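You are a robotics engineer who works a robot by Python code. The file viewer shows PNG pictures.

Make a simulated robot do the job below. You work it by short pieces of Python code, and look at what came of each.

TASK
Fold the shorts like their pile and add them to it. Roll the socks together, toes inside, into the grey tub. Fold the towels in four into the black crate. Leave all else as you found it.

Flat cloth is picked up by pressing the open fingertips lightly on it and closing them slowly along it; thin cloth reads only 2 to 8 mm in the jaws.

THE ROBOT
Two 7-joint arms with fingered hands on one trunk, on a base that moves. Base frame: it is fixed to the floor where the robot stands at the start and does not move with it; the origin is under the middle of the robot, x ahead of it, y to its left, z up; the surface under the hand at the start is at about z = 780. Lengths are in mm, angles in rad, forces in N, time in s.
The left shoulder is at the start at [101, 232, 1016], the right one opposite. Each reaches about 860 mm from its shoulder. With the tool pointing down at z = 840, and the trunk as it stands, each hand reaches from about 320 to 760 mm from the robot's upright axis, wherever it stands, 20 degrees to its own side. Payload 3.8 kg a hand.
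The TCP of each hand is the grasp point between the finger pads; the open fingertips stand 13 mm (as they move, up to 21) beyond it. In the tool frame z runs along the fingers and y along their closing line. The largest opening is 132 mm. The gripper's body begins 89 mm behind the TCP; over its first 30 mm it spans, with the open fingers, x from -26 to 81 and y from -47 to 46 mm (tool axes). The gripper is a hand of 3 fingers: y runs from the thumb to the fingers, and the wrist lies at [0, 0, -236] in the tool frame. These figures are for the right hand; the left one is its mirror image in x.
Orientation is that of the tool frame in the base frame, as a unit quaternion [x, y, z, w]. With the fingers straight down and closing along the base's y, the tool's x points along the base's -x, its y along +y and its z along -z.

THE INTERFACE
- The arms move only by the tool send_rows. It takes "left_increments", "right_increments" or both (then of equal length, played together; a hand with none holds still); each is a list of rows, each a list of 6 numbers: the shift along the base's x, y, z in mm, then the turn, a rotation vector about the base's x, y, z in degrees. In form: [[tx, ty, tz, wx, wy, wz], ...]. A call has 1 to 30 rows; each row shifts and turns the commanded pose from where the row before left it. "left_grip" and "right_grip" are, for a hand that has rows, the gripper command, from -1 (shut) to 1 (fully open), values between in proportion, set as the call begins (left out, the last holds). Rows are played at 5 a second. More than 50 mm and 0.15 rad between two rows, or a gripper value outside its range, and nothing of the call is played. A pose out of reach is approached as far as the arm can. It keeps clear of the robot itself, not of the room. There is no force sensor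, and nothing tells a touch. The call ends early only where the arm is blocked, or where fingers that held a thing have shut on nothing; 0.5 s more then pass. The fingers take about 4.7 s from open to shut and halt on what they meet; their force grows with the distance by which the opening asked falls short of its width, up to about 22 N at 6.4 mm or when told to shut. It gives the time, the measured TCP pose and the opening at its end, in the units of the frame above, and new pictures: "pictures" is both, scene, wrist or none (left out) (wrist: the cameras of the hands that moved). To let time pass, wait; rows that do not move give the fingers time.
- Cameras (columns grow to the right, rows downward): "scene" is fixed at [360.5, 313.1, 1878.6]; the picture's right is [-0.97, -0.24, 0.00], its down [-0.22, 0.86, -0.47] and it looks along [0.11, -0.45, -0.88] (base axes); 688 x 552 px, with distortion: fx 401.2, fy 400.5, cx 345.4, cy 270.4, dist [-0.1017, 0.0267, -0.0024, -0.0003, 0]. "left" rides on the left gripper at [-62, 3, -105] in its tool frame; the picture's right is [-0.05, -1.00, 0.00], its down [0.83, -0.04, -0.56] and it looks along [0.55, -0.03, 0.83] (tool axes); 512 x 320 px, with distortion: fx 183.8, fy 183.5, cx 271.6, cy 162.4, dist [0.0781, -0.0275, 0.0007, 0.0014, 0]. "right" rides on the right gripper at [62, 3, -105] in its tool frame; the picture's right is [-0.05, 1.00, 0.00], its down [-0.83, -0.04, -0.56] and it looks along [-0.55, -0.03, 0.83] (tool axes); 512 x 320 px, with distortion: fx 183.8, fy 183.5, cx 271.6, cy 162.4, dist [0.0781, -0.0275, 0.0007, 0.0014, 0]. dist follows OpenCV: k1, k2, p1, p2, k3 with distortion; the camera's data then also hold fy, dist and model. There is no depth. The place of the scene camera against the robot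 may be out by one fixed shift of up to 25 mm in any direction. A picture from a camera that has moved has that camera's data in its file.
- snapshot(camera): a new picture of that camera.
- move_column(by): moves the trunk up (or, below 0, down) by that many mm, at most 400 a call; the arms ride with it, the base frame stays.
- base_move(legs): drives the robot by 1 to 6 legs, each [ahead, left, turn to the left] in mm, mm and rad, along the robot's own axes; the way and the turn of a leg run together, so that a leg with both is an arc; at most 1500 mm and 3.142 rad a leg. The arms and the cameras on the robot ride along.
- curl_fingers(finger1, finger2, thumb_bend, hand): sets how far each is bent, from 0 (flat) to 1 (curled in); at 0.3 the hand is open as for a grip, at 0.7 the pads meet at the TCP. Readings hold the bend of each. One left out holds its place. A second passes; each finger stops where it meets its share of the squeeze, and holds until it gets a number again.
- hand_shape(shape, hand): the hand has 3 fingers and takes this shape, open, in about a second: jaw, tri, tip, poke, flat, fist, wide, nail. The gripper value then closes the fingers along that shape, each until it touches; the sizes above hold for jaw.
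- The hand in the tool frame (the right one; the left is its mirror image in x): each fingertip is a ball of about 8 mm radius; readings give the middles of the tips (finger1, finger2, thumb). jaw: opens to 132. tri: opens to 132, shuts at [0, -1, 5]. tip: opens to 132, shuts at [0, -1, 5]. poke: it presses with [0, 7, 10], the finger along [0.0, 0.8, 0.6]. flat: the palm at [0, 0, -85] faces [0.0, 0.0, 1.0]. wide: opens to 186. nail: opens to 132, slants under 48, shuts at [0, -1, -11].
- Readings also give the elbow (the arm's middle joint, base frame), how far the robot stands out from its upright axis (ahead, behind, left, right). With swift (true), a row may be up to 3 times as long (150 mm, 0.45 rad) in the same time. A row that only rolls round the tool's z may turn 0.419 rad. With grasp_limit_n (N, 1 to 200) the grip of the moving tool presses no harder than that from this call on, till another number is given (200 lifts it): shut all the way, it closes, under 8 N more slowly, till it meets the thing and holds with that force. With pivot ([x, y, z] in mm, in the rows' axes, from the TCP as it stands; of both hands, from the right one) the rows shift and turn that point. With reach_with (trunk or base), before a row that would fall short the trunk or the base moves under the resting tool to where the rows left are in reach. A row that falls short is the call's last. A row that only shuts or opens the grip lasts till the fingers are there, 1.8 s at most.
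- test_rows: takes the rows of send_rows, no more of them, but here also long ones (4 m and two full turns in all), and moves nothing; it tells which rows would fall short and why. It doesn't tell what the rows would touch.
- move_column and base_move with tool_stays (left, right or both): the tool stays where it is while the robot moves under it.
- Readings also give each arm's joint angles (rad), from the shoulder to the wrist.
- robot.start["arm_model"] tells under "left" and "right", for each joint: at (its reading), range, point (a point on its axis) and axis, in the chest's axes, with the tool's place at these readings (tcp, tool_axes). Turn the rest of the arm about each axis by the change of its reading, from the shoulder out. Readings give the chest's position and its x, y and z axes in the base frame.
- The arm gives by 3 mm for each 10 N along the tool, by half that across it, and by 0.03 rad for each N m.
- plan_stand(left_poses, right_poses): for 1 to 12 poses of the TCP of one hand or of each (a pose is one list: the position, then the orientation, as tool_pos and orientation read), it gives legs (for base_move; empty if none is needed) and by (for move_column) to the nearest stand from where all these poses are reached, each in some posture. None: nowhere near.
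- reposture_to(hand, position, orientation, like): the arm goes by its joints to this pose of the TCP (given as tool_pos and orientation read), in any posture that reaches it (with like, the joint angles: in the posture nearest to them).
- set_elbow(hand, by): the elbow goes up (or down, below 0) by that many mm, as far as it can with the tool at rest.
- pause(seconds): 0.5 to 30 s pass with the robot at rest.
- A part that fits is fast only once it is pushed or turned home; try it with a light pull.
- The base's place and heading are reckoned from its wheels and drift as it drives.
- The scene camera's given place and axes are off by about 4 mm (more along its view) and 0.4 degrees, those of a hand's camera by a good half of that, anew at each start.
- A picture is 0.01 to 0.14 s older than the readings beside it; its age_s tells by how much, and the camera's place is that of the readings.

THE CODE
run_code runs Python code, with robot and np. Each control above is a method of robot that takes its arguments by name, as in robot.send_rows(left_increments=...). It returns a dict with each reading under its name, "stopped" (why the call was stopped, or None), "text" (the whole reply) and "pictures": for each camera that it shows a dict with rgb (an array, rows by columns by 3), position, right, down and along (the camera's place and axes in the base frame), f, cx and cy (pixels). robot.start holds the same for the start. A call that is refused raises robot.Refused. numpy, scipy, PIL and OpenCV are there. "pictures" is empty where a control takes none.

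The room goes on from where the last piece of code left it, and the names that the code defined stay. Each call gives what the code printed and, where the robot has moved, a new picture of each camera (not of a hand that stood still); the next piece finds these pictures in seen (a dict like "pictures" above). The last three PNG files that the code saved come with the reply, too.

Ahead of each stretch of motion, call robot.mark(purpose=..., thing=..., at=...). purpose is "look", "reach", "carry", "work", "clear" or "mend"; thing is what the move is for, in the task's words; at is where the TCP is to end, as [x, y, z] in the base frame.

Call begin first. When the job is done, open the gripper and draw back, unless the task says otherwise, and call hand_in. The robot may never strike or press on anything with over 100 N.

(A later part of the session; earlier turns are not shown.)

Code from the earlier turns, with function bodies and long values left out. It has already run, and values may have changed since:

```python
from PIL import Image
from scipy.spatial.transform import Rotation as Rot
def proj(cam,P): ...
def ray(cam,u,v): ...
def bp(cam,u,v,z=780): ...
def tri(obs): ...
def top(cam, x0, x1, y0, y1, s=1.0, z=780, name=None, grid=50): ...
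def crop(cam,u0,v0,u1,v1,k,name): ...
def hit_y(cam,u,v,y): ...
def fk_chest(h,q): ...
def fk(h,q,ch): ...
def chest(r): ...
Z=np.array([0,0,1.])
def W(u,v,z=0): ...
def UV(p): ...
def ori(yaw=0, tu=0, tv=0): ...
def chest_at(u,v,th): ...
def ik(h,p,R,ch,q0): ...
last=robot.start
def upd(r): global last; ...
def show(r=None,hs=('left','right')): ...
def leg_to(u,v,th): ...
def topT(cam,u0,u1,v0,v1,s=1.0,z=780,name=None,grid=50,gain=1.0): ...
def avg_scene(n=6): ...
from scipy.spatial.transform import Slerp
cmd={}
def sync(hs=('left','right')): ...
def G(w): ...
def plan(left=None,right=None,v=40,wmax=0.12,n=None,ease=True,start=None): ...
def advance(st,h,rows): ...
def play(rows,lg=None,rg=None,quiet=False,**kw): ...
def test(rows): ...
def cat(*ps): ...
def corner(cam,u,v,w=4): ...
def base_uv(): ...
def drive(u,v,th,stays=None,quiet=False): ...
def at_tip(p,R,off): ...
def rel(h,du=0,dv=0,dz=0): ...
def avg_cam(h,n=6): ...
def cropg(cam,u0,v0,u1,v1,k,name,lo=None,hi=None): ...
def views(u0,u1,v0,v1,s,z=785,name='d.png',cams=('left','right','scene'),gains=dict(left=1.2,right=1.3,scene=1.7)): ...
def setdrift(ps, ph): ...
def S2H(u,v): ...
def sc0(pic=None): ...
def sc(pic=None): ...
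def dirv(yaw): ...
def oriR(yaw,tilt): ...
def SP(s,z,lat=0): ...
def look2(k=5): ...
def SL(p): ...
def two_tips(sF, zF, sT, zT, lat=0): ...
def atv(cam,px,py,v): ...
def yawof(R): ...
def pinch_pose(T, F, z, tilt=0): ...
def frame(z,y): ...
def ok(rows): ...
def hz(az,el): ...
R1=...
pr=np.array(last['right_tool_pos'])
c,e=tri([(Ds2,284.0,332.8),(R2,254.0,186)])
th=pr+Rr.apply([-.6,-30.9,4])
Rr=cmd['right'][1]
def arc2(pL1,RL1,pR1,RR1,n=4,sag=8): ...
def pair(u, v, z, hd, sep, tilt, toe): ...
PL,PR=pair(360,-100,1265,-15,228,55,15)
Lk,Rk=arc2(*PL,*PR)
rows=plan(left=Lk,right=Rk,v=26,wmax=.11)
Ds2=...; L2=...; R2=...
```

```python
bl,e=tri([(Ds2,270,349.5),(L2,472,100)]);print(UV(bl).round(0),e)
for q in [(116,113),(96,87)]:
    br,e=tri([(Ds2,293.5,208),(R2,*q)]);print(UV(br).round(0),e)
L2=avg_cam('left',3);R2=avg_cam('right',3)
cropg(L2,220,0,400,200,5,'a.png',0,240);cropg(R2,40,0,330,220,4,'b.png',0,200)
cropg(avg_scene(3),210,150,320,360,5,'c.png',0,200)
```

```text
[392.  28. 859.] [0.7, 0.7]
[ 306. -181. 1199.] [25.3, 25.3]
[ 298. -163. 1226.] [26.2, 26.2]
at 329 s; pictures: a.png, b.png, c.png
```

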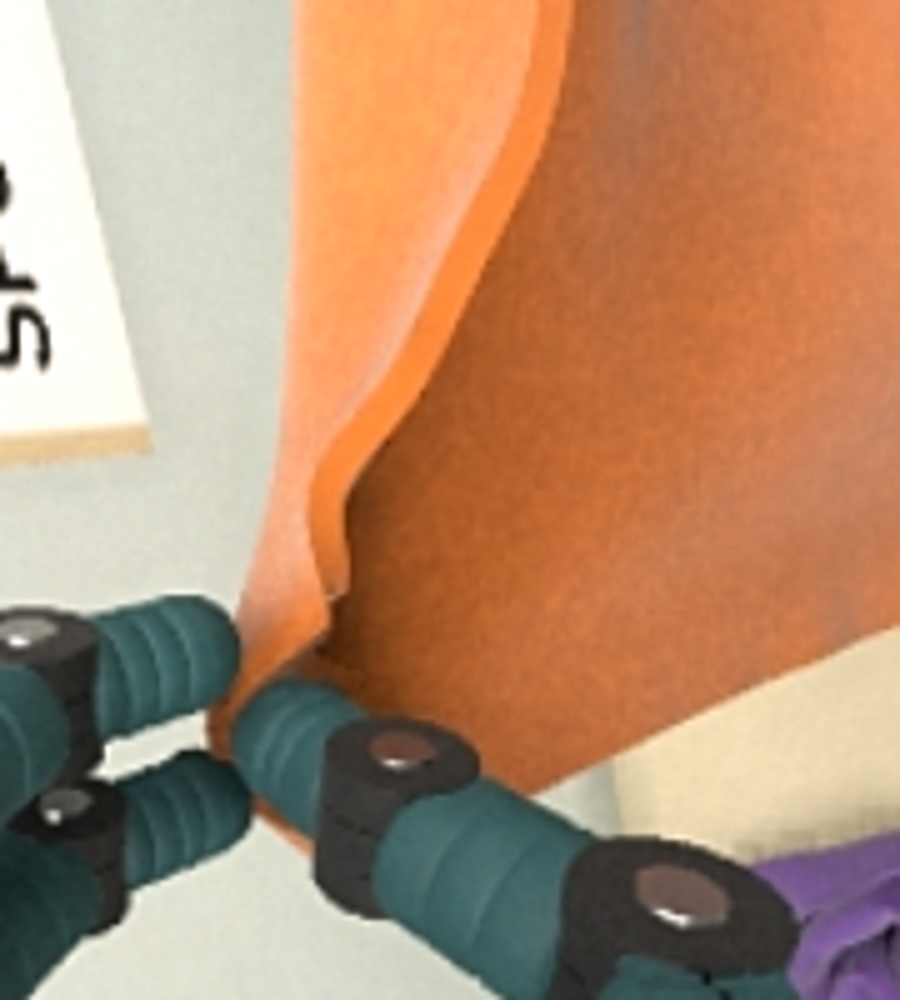

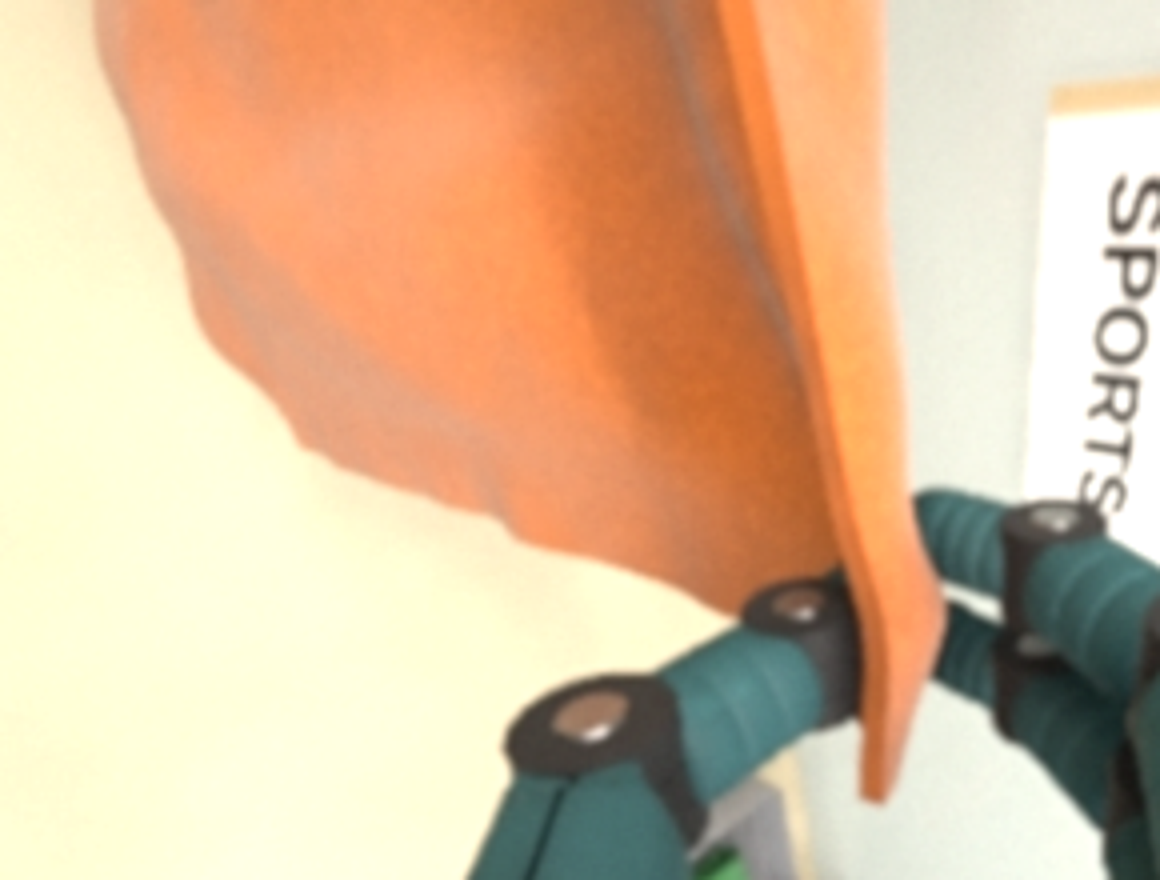

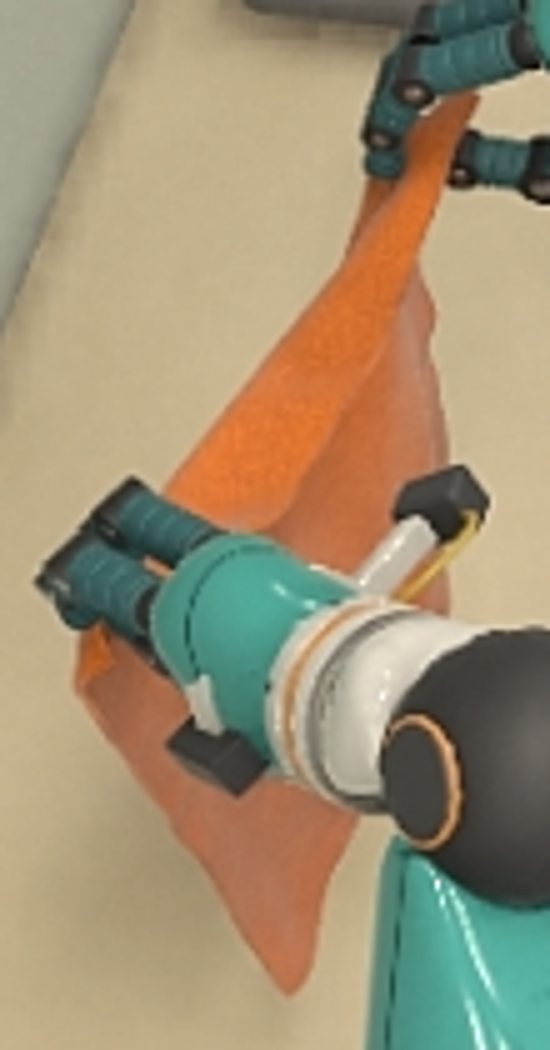

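```python
def keys(lst):
    P=[pair(*k) for k in lst];return dict(left=[p[0] for p in P],right=[p[1] for p in P])
ks=[(290,-96,1245,-7,230,50,15),(240,-90,1205,0,231,46,15),(262,-90,1172,0,231,44,15),(330,-90,1116,0,231,37,14),(455,-90,990,0,231,24,12)]
rows=plan(**keys(ks),v=20,wmax=.1);print(ok(rows),len(rows['left']))
if ok(rows)=='ok':
    robot.mark(purpose='work',thing='towels',at=W(455,-90,990).tolist())
    r=play(rows)
    R2=avg_cam('right',2);L2=avg_cam('left',2);Ds2=avg_scene(2)
    Image.fromarray(np.hstack([topT(c,150,520,-330,150,1.3,z=783,gain=g) for c,g in ((L2,1.),(R2,1.3),(Ds2,1.5))])).save('a.png')
```

```text
ok 25
t=335.0 N=25 left uvz=[454.7  24.8 990.1] err=[-0.3 -0.7  0.1] [-0.1 -0.2 -0.2] w=0.0 q=[ 2.26  1.23 -1.17  1.63 -1.63  1.64 -2.17] tips=[[-12.0, 10.3, 5.4], [11.8, 7.7, 5.3], [0.1, -4.8, 4.0]]
t=335.0 N=25 right uvz=[ 455.  -206.4  988.5] err=[ 0.  -0.9 -1.5] [-0.1  0.1  0.1] w=0.0 q=[ 2.28  0.69 -1.04  1.09  1.42 -1.58  0.43] tips=[[12.2, 4.3, 4.8], [-11.8, 5.9, 6.9], [0.3, -7.1, 5.6]]
at 335 s; pictures: scene, right, left, a.png
```

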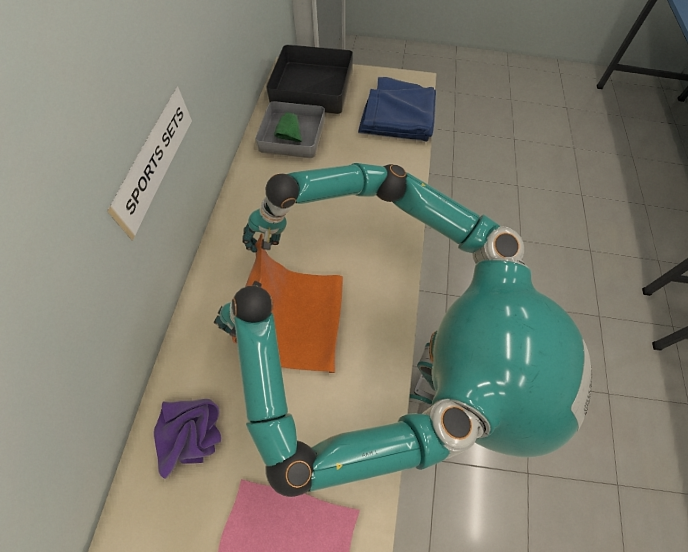

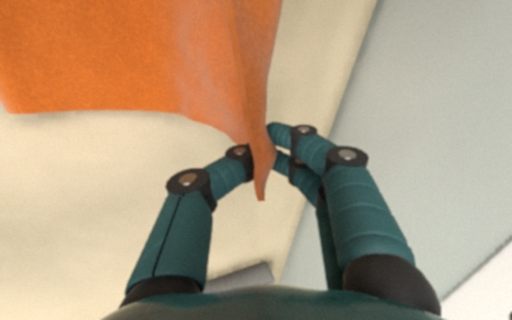

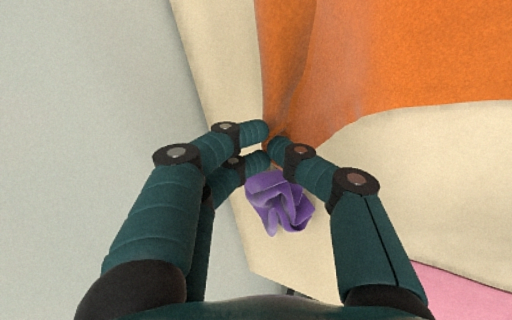

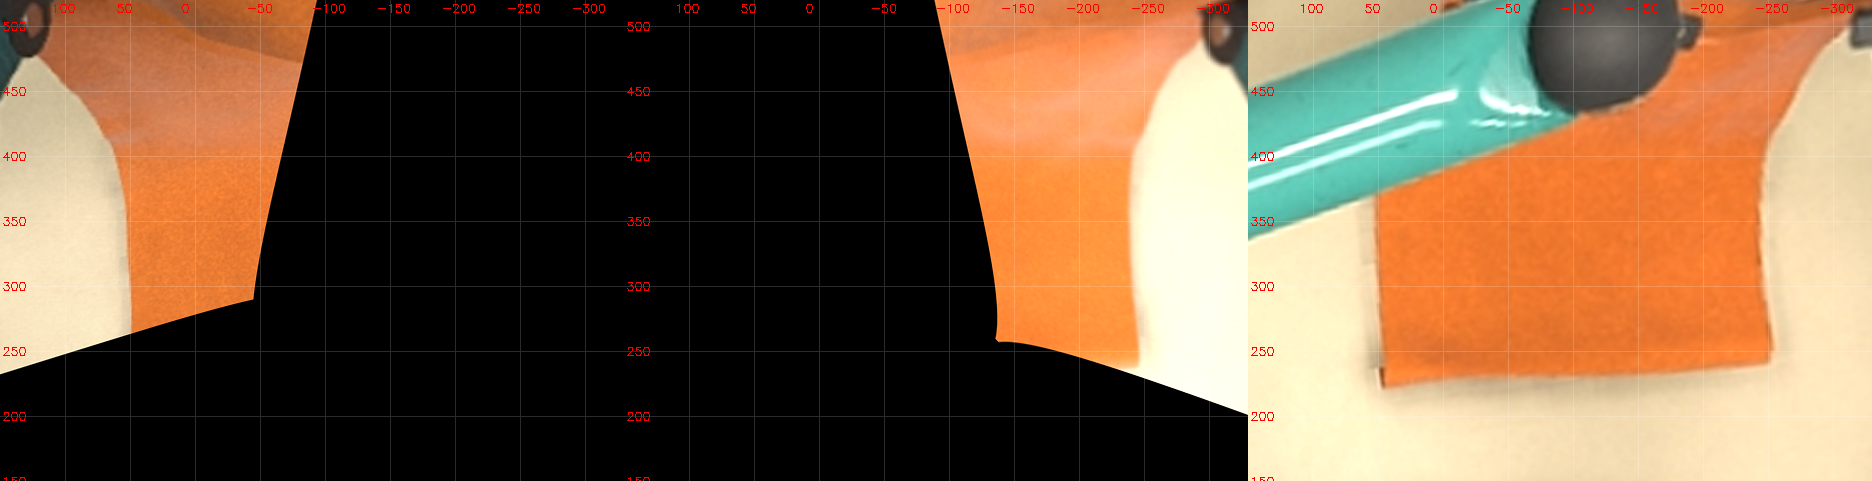

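```python
Ds2=avg_scene(10)
cropg(Ds2,300,260,370,390,8,'a.png',40,200)
R2=avg_cam('right',6)
cropg(R2,0,40,120,140,8,'b.png',40,200)
```

```text
at 335 s; pictures: a.png, b.png
```

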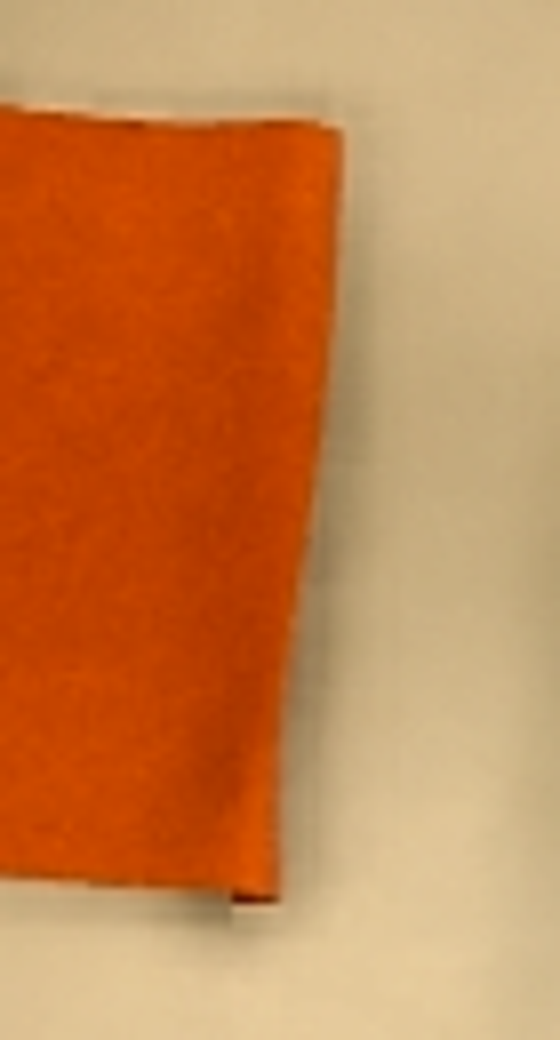

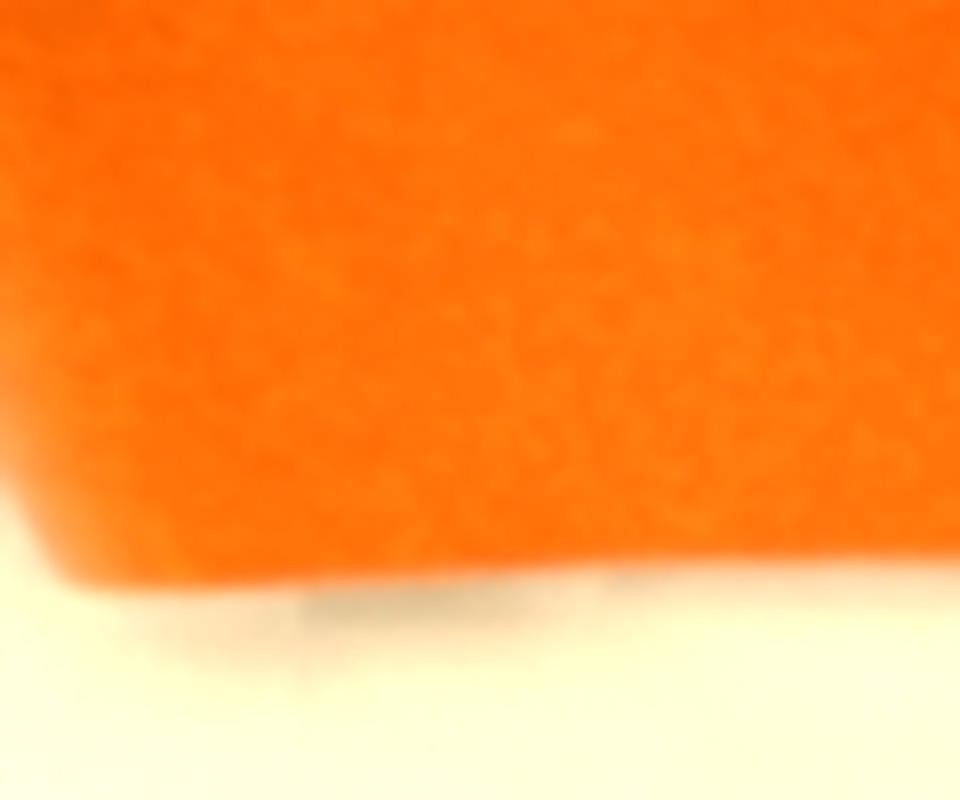

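```python
robot.mark(purpose='mend',thing='towels',at=W(232,-90,1232).tolist())
ks=[(350,-90,1105,0,232,36,14),(232,-90,1232,0,232,48,15)]
rows=plan(**keys(ks),v=26,wmax=.1);print(ok(rows),len(rows['left']))
if ok(rows)=='ok':
    r=play(rows)
    R2=robot.snapshot(camera='right')['pictures']['right'];L2=robot.snapshot(camera='left')['pictures']['left'];Ds2=sc()
    Image.fromarray(np.hstack([L2['rgb'],R2['rgb']])).resize((1536,480),Image.BICUBIC).save('a.png')
    cropg(Ds2,250,170,430,400,4,'c.png',0,200)
```

```text
ok 15
t=338.7 N=15 left uvz=[ 231.7   25.2 1232.6] err=[-0.3 -0.8  0.6] [ 0.4 -0.2  0.1] w=0.0 q=[ 2.91  1.23 -1.02  1.94 -1.4   2.02 -1.8 ] tips=[[-12.0, 10.3, 5.4], [11.8, 7.7, 5.3], [0.1, -4.8, 4.0]]
t=338.7 N=15 right uvz=[ 231.4 -207.3 1232. ] err=[-0.6 -1.3  0. ] [ 0.2  0.1 -0.1] w=0.0 q=[ 2.57  1.12 -0.72  1.78  1.66 -1.78  0.84] tips=[[12.2, 4.3, 4.8], [-11.8, 4.3, 6.9], [0.3, -7.1, 5.6]]
at 339 s; pictures: scene, right, left, a.png, c.png
```

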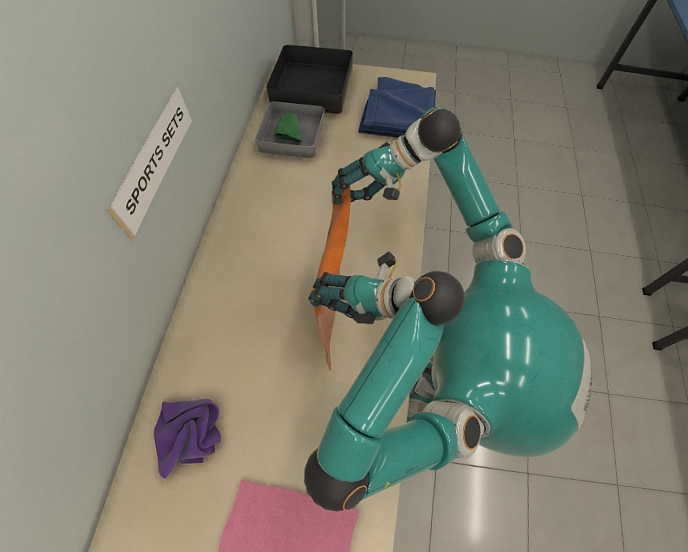

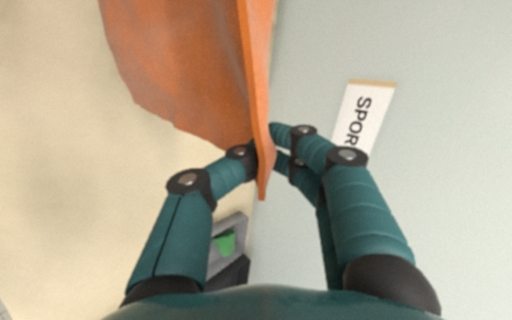

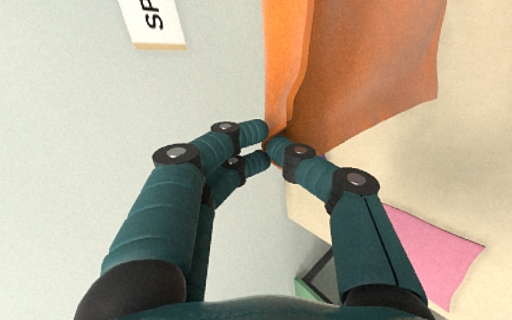

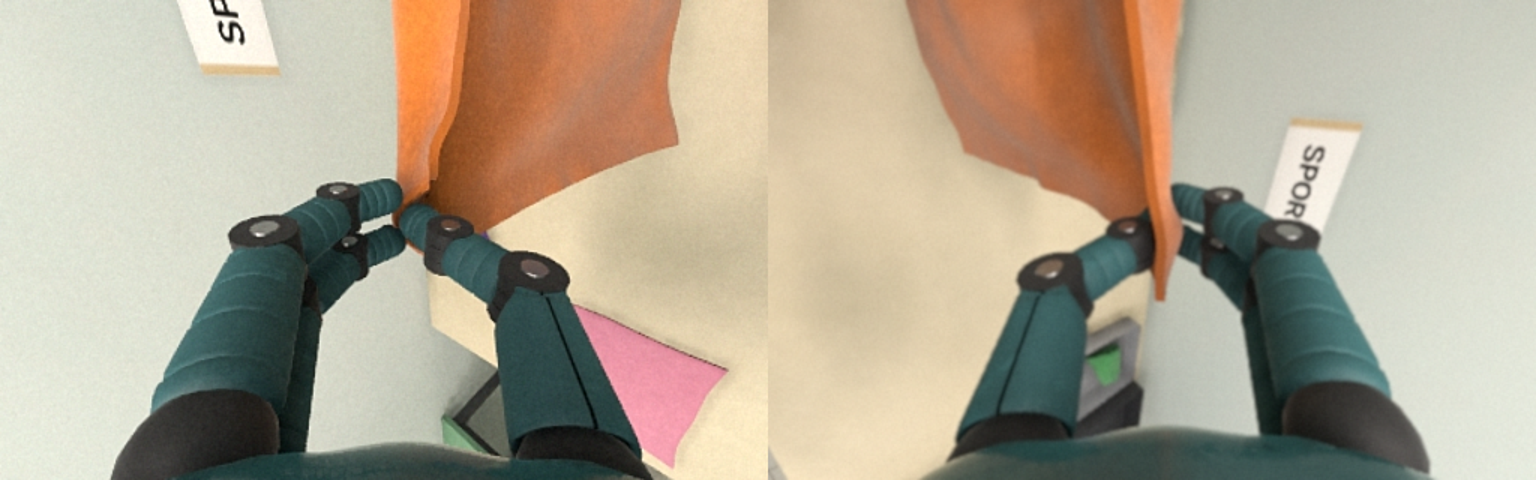

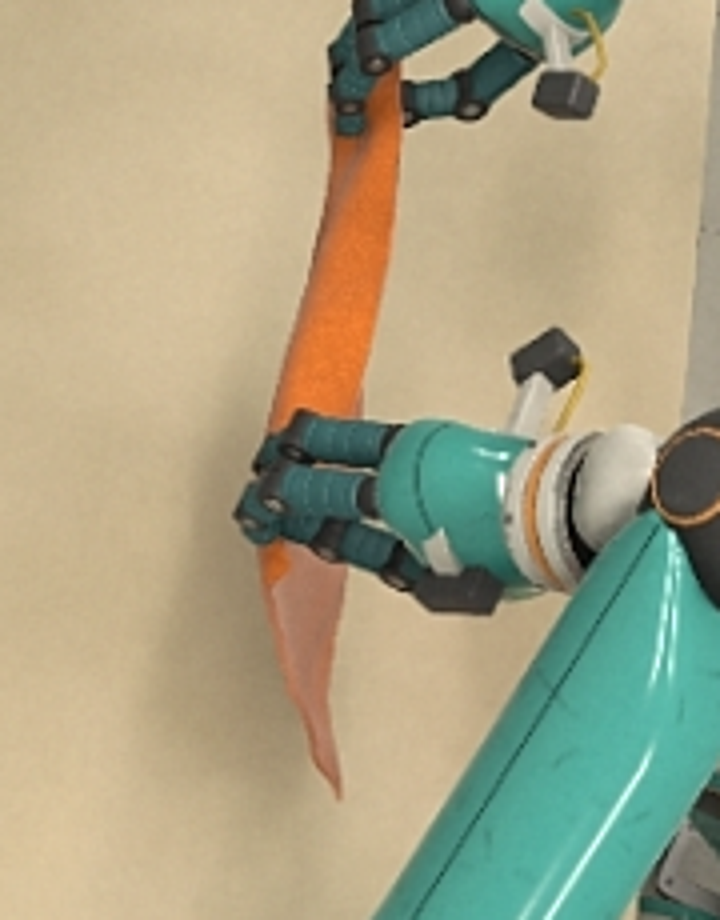

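```python
print(tri([(Ds2,335,370),(L2,452,96)])[0]@Z, [atv(Ds2,335,370,v) for v in (40,50)])
ks=[(252,-90,1218,0,232,46,15),(290,-90,1190,0,232,42,15),(345,-90,1135,0,232,36,14),(470,-90,1000,0,232,24,12)]
rows=plan(**keys(ks),v=20,wmax=.1);print(ok(rows),len(rows['left']))
if ok(rows)=='ok':
    robot.mark(purpose='work',thing='towels',at=W(470,-90,1000).tolist())
    r=play(rows)
    R2=avg_cam('right',2);L2=avg_cam('left',2);Ds2=avg_scene(6)
    Image.fromarray(np.hstack([topT(c,150,520,-330,150,1.3,z=783,gain=g) for c,g in ((L2,1.),(R2,1.3),(Ds2,1.5))])).save('a.png')
    cropg(Ds2,280,260,370,390,8,'b.png',40,200)
```

```text
817.491436983496 [array([220.,  40., 783.]), array([218.,  50., 824.])]
ok 19
t=345.9 N=19 left uvz=[469.7  25.7 999.9] err=[-0.3 -0.3 -0.1] [ 0.2 -0.1 -0.3] w=0.0 q=[ 2.33  1.21 -1.23  1.54 -1.61  1.63 -2.23] tips=[[-12.0, 10.3, 5.4], [11.8, 7.7, 5.3], [0.1, -4.8, 4.0]]
t=345.9 N=19 right uvz=[ 470.1 -207.   999.1] err=[ 0.1 -1.  -0.9] [0.1 0.2 0. ] w=0.0 q=[ 2.33  0.64 -1.06  0.94  1.44 -1.58  0.35] tips=[[12.2, 4.3, 4.8], [-12.5, 4.4, 6.9], [0.0, -6.8, 4.3]]
at 346 s; pictures: scene, right, left, a.png, b.png
```

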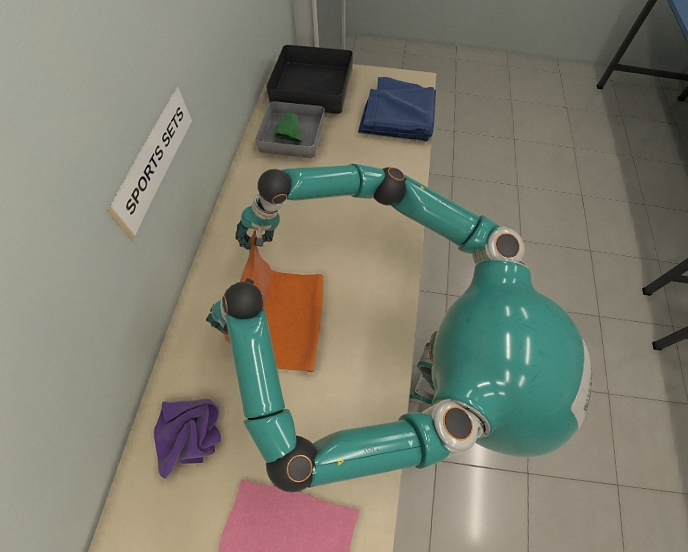

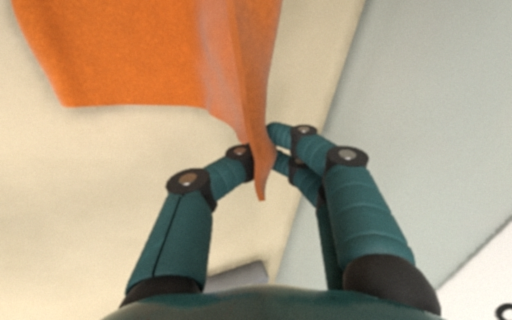

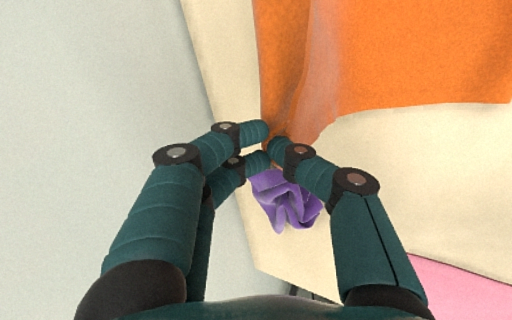

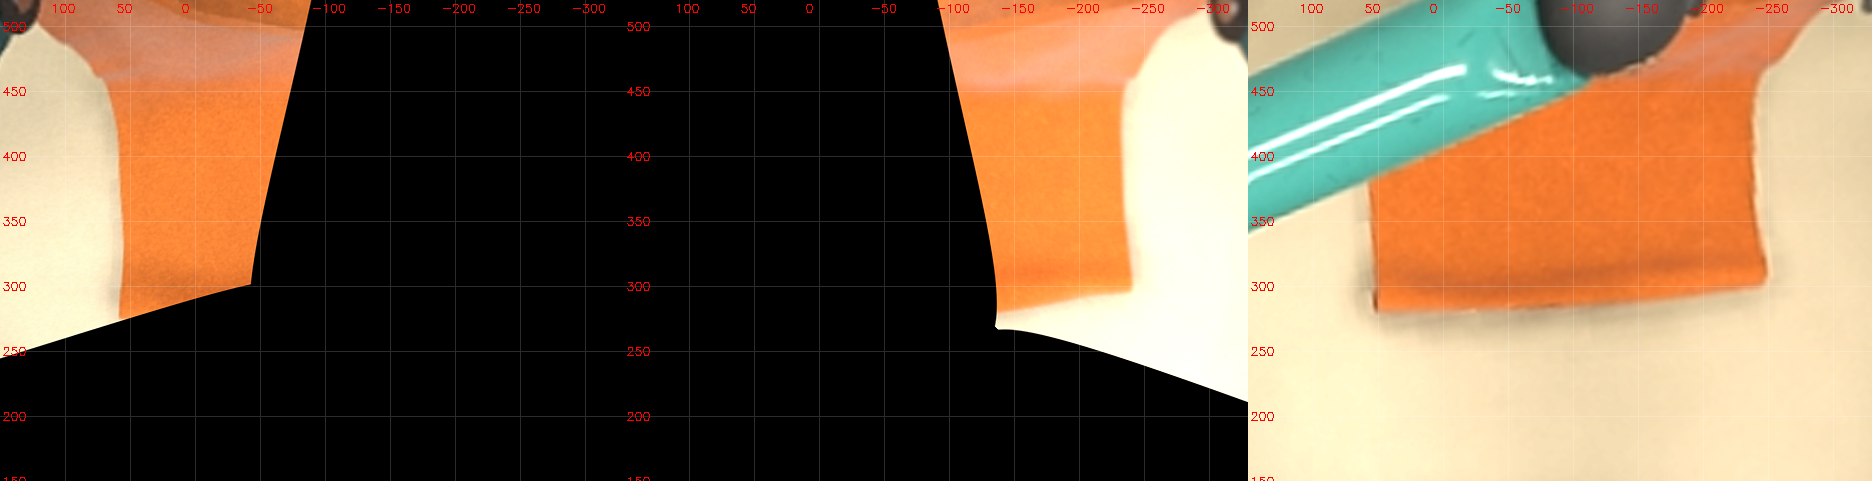

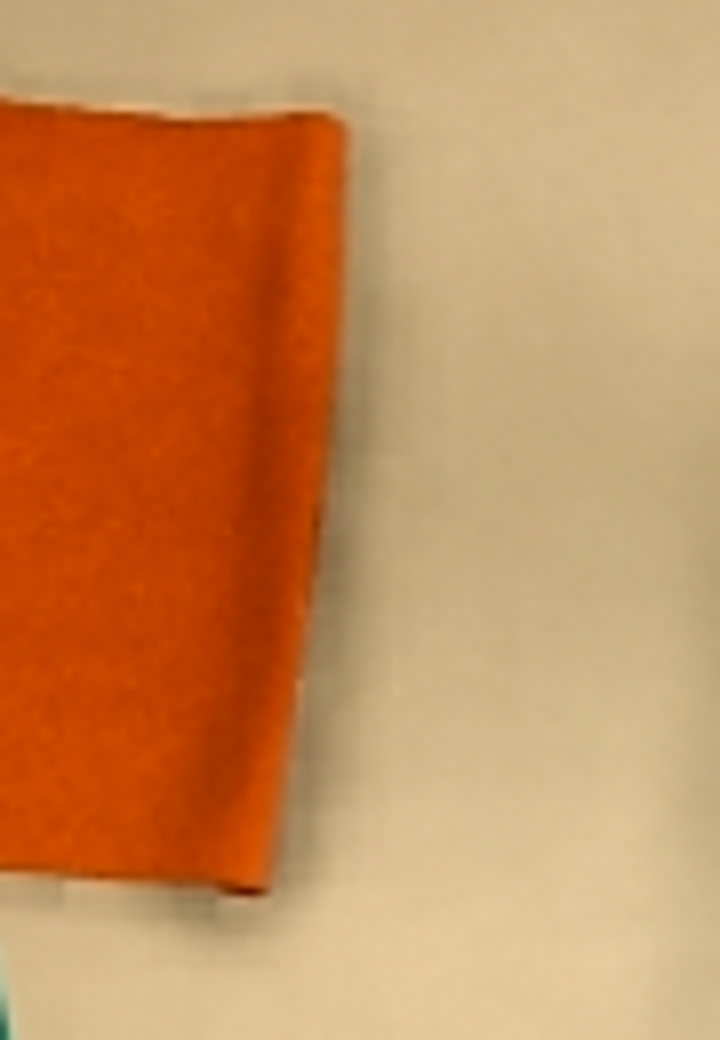

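```python
up=[(355,-75,1115,0,232,38,14),(222,-60,1213,0,232,52,15)]
dn=[(262,-60,1198,0,232,49,15),(305,-60,1180,0,232,45,15),(360,-60,1135,0,232,38,14),(490,-60,1000,0,232,26,12)]
print(ok(plan(**keys(up+dn),v=26,wmax=.1)))
if ok(plan(**keys(up+dn),v=26,wmax=.1))=='ok':
    robot.mark(purpose='mend',thing='towels',at=W(222,-60,1213).tolist())
    r=play(plan(**keys(up),v=26,wmax=.1))
    r=upd(robot.pause(seconds=0.8))
    R2=robot.snapshot(camera='right')['pictures']['right'];L2=robot.snapshot(camera='left')['pictures']['left'];Ds2=sc()
    Image.fromarray(np.hstack([L2['rgb'],R2['rgb']])).resize((1536,480),Image.BICUBIC).save('a.png')
    cropg(Ds2,250,170,430,400,4,'c.png',0,200)
```

```text
ok
t=349.9 N=15 left uvz=[ 221.3   55.7 1213.5] err=[-0.7 -0.3  0.5] [0.2 0.  0. ] w=0.0 q=[ 2.88  1.35 -0.95  2.11 -1.38  2.   -1.76] tips=[[-12.0, 10.3, 5.4], [11.8, 7.7, 5.3], [0.1, -4.8, 4.0]]
t=349.9 N=15 right uvz=[ 222.1 -177.2 1212.5] err=[ 0.1 -1.2 -0.5] [-0.1  0.1 -0.1] w=0.0 q=[ 2.55  1.1  -0.72  1.94  1.6  -1.73  0.98] tips=[[12.2, 4.3, 4.8], [-12.6, 3.7, 6.5], [1.1, -6.2, 5.4]]
at 351 s; pictures: scene, right, left, a.png, c.png
```

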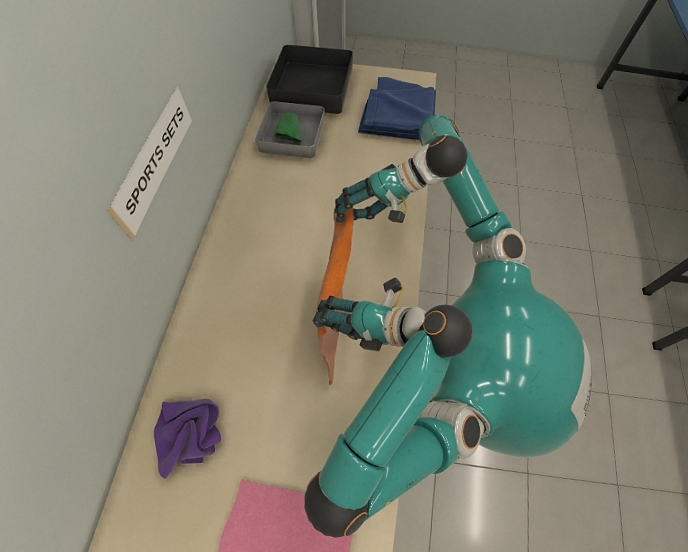

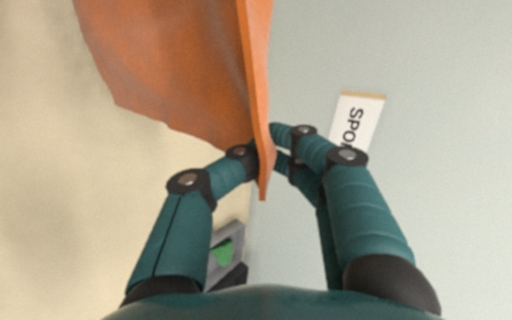

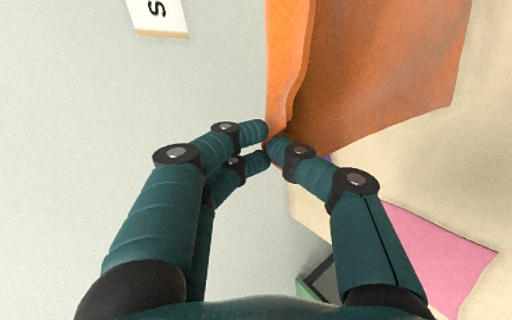

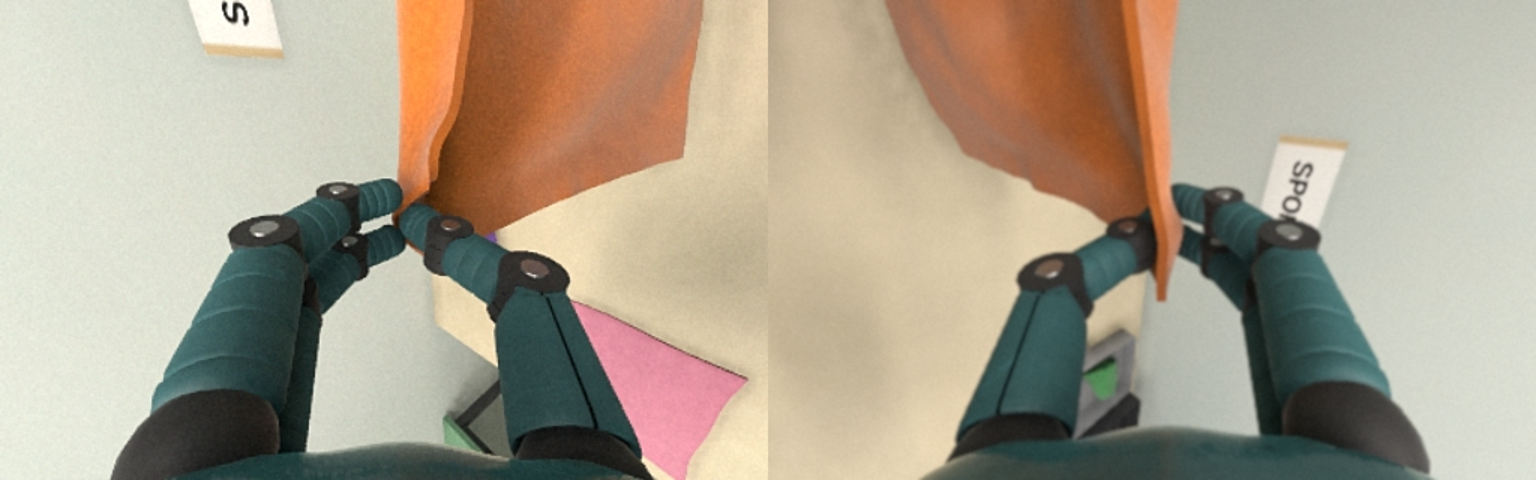

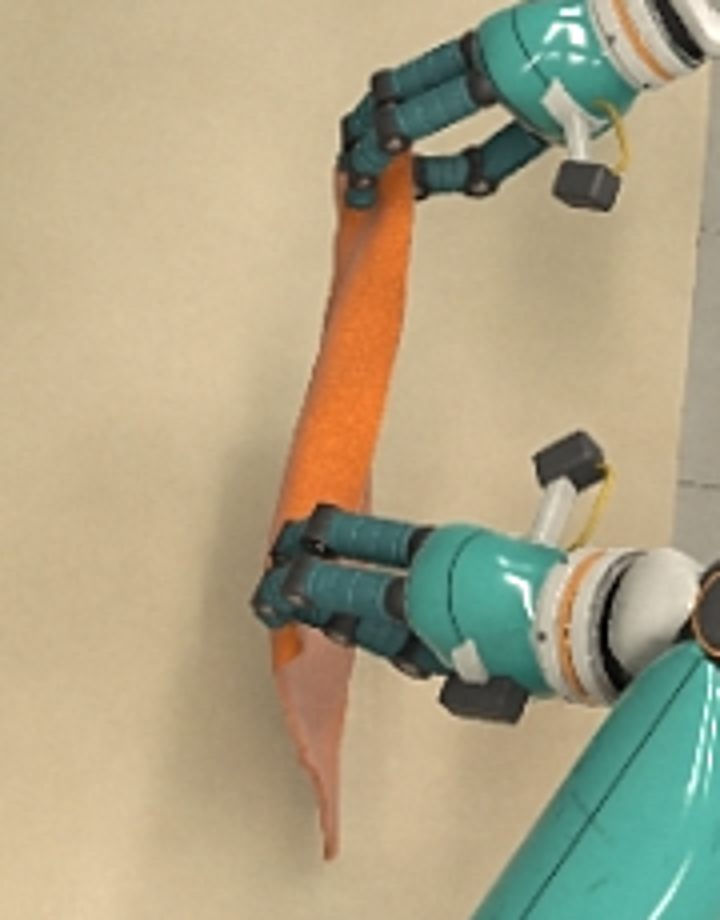

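```python
robot.mark(purpose='work',thing='towels',at=W(490,-60,1000).tolist())
dn=[(265,-60,1197,0,232,49,15),(315,-60,1180,0,232,44,15),(365,-60,1150,0,232,38,14)]
r=play(plan(**keys(dn),v=24,wmax=.1))
R2=avg_cam('right',2);L2=avg_cam('left',2);Ds2=avg_scene(6)
Image.fromarray(np.hstack([topT(c,150,420,-280,150,1.5,z=783,gain=g) for c,g in ((L2,1.),(R2,1.3),(Ds2,1.5))])).save('a.png')
cropg(Ds2,270,260,370,400,7,'b.png',40,200)
```

```text
t=353.5 N=9 left uvz=[ 365.5   55.1 1149.7] err=[ 0.5 -0.9 -0.3] [-0.1 -0.3  0. ] w=0.0 q=[ 2.59  1.36 -1.08  1.83 -1.54  1.83 -2.09] tips=[[-12.0, 10.3, 5.4], [11.8, 7.7, 5.3], [0.1, -4.8, 4.0]]
t=353.5 N=9 right uvz=[ 365.2 -177.2 1148.5] err=[ 0.2 -1.2 -1.5] [ 0.   0.  -0.3] w=0.0 q=[ 2.47  0.87 -0.92  1.44  1.49 -1.68  0.66] tips=[[12.2, 4.3, 4.8], [-12.6, 3.7, 6.5], [1.1, -6.2, 5.4]]
at 354 s; pictures: scene, right, left, a.png, b.png
```

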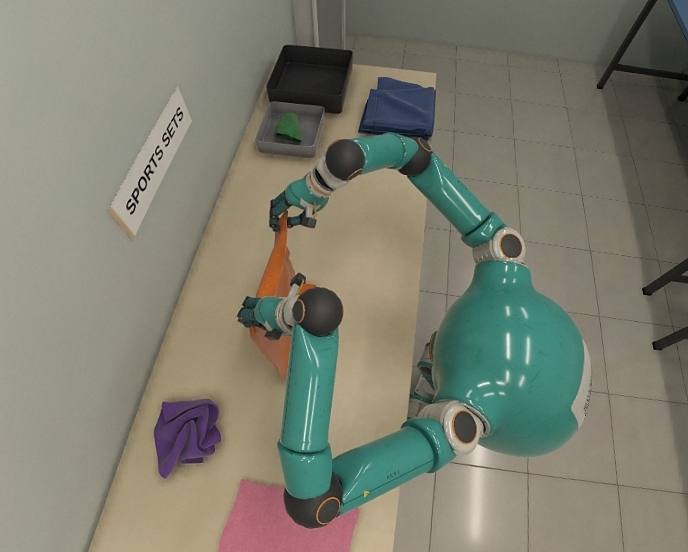

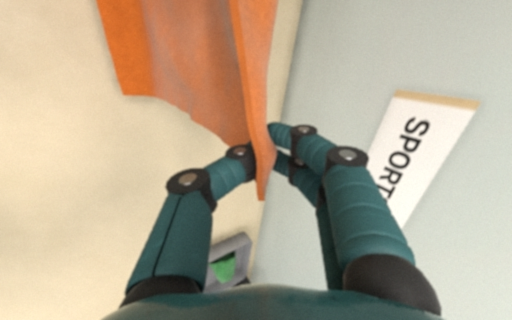

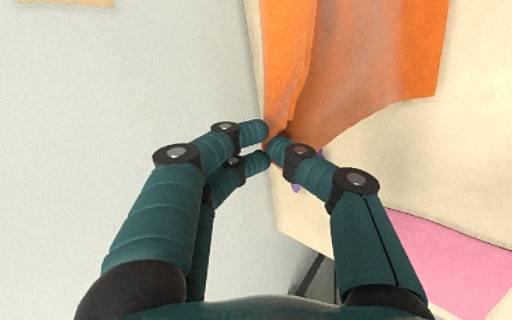

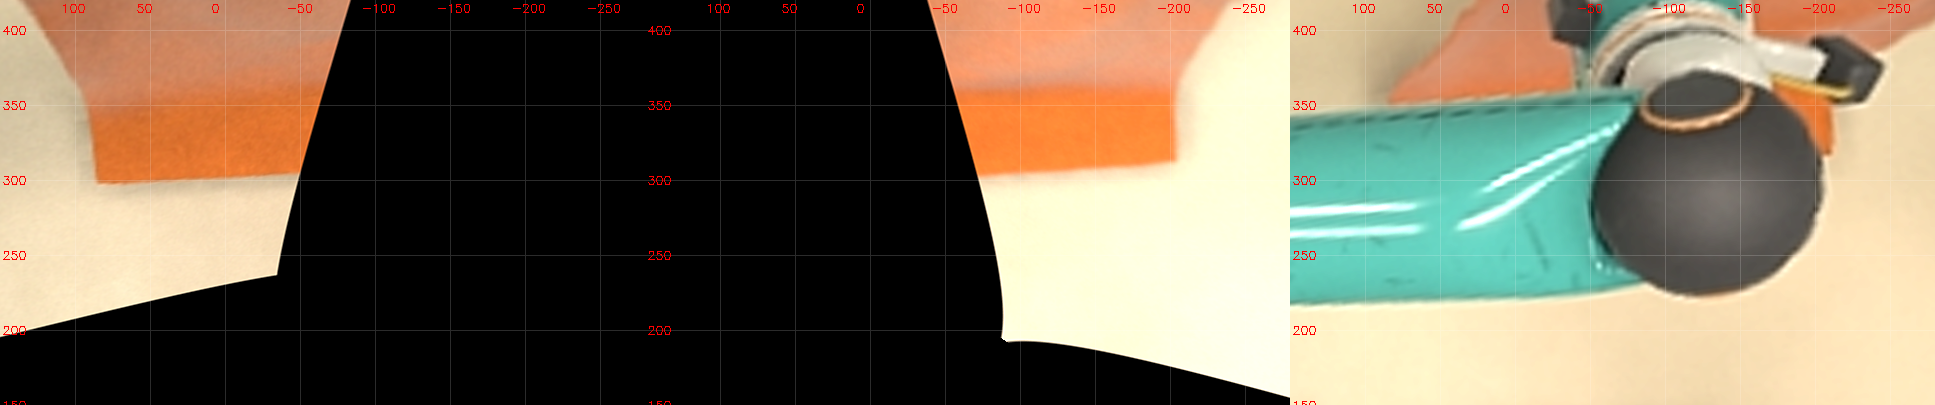

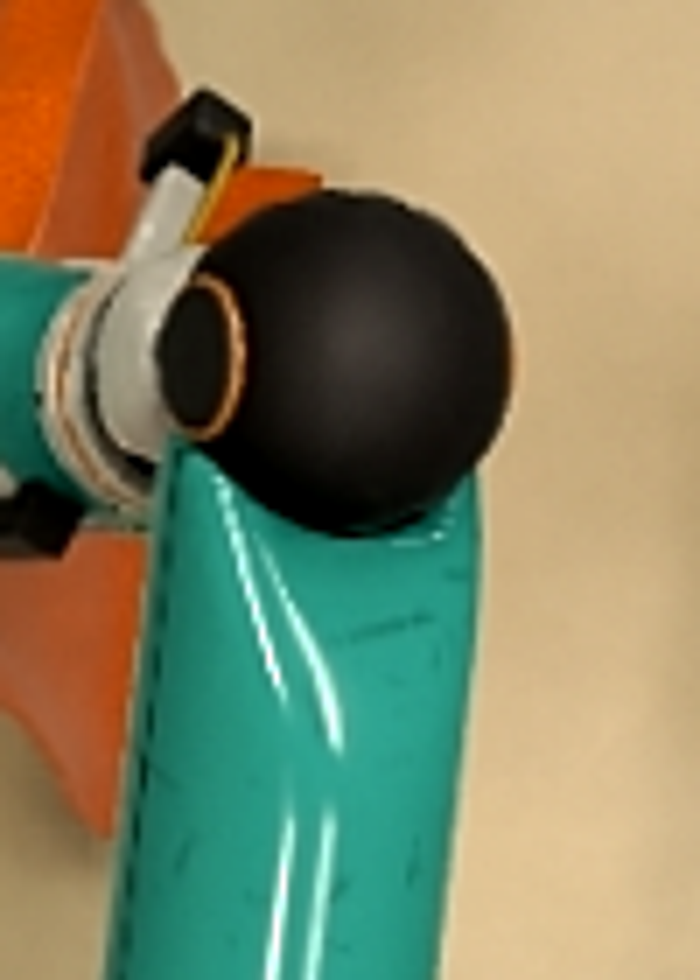

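```python
ks=[(440,-60,1072,0,232,36,13),(508,-60,997,0,232,36,12),(470,-60,968,0,232,36,10),(410,-60,925,-1,232,38,8),(358,-60,868,-2,232,40,8)]
rows=cat(plan(**keys(ks[:2]),v=24,wmax=.1))
st0=dict(cmd)
print(ok(plan(**keys(ks),v=24,wmax=.1)))
if ok(plan(**keys(ks),v=24,wmax=.1))=='ok':
    robot.mark(purpose='work',thing='towels',at=W(325,-60,815).tolist())
    r=play(plan(**keys(ks),v=21,wmax=.1))
    R2=avg_cam('right',2);L2=avg_cam('left',2);Ds2=avg_scene(6)
    Image.fromarray(np.hstack([topT(c,230,580,-280,150,1.5,z=783,gain=g) for c,g in ((L2,1.),(R2,1.3),(Ds2,1.5))])).save('a.png')
    Image.fromarray(np.hstack([L2['rgb'],R2['rgb']])).resize((2048,640),Image.BICUBIC).save('b.png')
```

```text
ok
t=360.3 N=22 left uvz=[361.2  55.5 868.5] err=[-0.9 -0.4  0.5] [ 0.4 -0.   0.2] w=0.0 q=[ 2.06  1.47 -1.32  2.4  -2.1   1.45 -1.56] tips=[[-12.0, 10.3, 5.4], [11.8, 7.7, 5.3], [0.1, -4.8, 4.0]]
t=360.3 N=22 right uvz=[ 353.8 -176.6  866.8] err=[-0.1 -0.7 -1.2] [ 0.   0.1 -0.2] w=0.0 q=[ 1.96  0.94 -1.13  2.03  0.99 -1.4   1.19] tips=[[12.2, 4.3, 4.8], [-12.6, 3.7, 6.5], [1.1, -6.2, 5.4]]
at 360 s; pictures: scene, right, left, a.png
```

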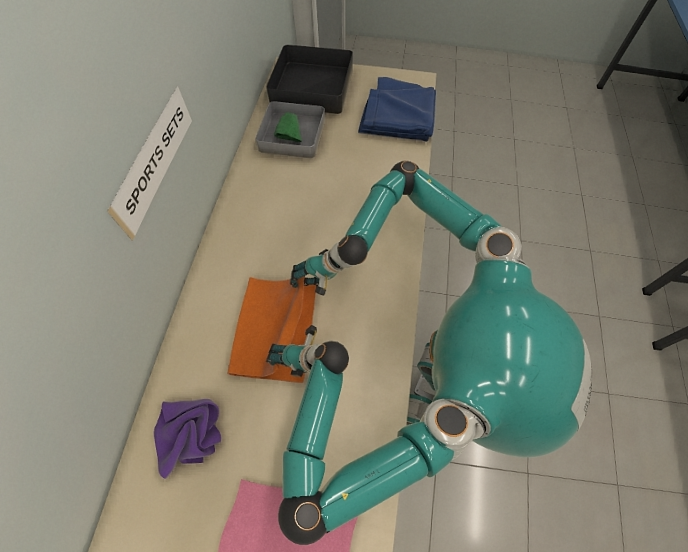

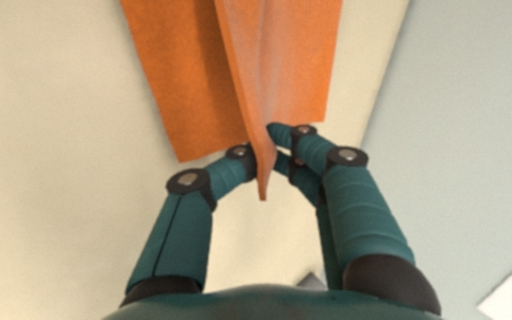

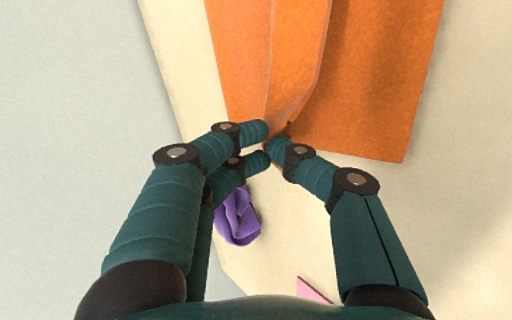

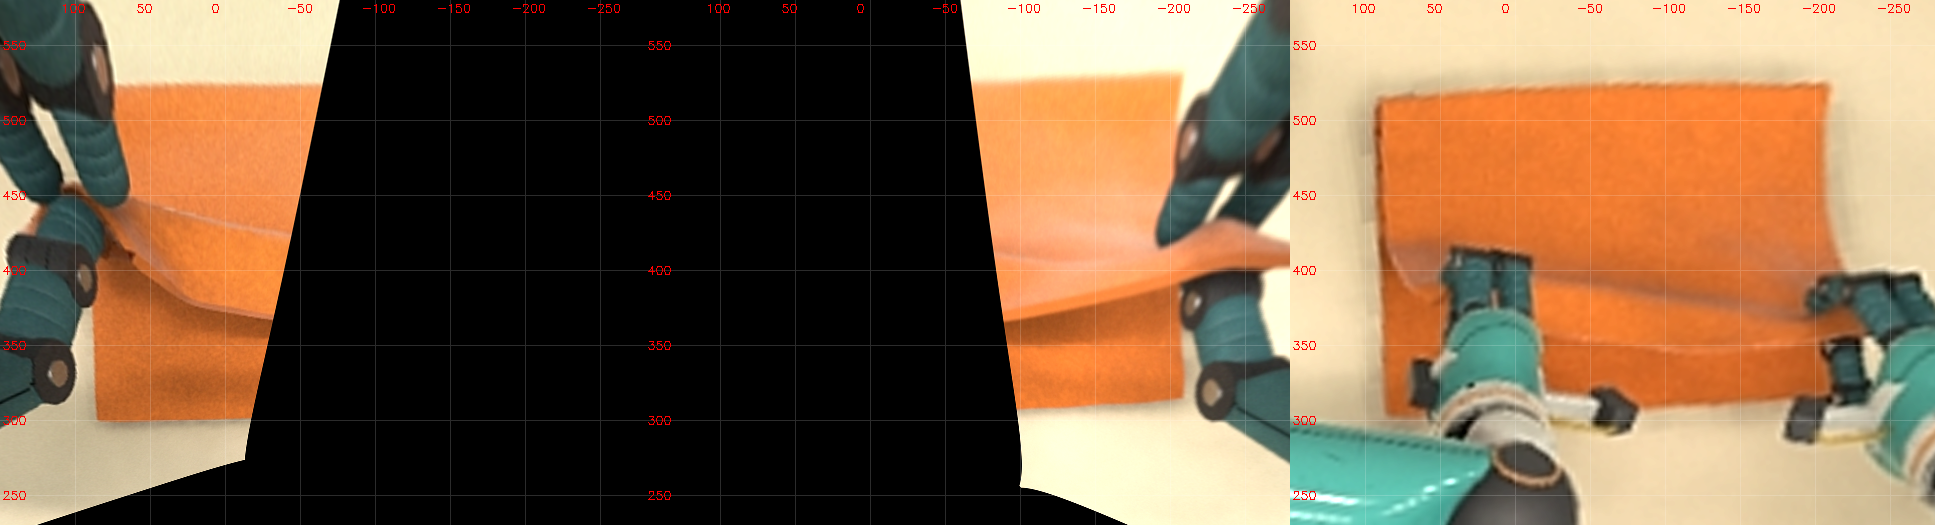

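```python
PL=(W(316,56,811),oriR(-96,33));PR=(W(336,-176,815),oriR(-84,36))
rows=plan(left=[(W(332,56,835),oriR(-97,36)),PL],right=[(W(342,-176,836),oriR(-84,38)),PR],v=14,wmax=.1);print(ok(rows))
if ok(rows)=='ok':
    r=play(rows)
    R2=avg_cam('right',2);L2=avg_cam('left',2);Ds2=avg_scene(6)
    Image.fromarray(np.hstack([topT(c,230,580,-280,150,1.5,z=790,gain=g) for c,g in ((L2,1.),(R2,1.3),(Ds2,1.5))])).save('a.png')
    Image.fromarray(np.hstack([L2['rgb'][:250,150:480],R2['rgb'][:250,80:410]])).resize((1980,750),Image.BICUBIC).save('c.png')
```

```text
ok
t=362.3 N=7 left uvz=[316.1  55.3 811.6] err=[ 0.1 -0.7  0.6] [ 0.4 -0.1  0.2] w=0.0 q=[ 2.01  1.39 -1.39  2.48 -2.09  1.52 -1.37] tips=[[-12.0, 10.3, 5.4], [11.8, 7.7, 5.3], [0.1, -4.8, 4.0]]
t=362.3 N=7 right uvz=[ 335.7 -176.9  814.3] err=[-0.3 -0.9 -0.7] [-0.2 -0.1 -0.1] w=0.0 q=[ 1.91  0.94 -1.19  2.06  0.96 -1.39  1.22] tips=[[12.2, 4.3, 4.8], [-12.6, 3.7, 6.5], [0.9, -6.3, 4.1]]
at 362 s; pictures: scene, right, left, a.png, c.png
```

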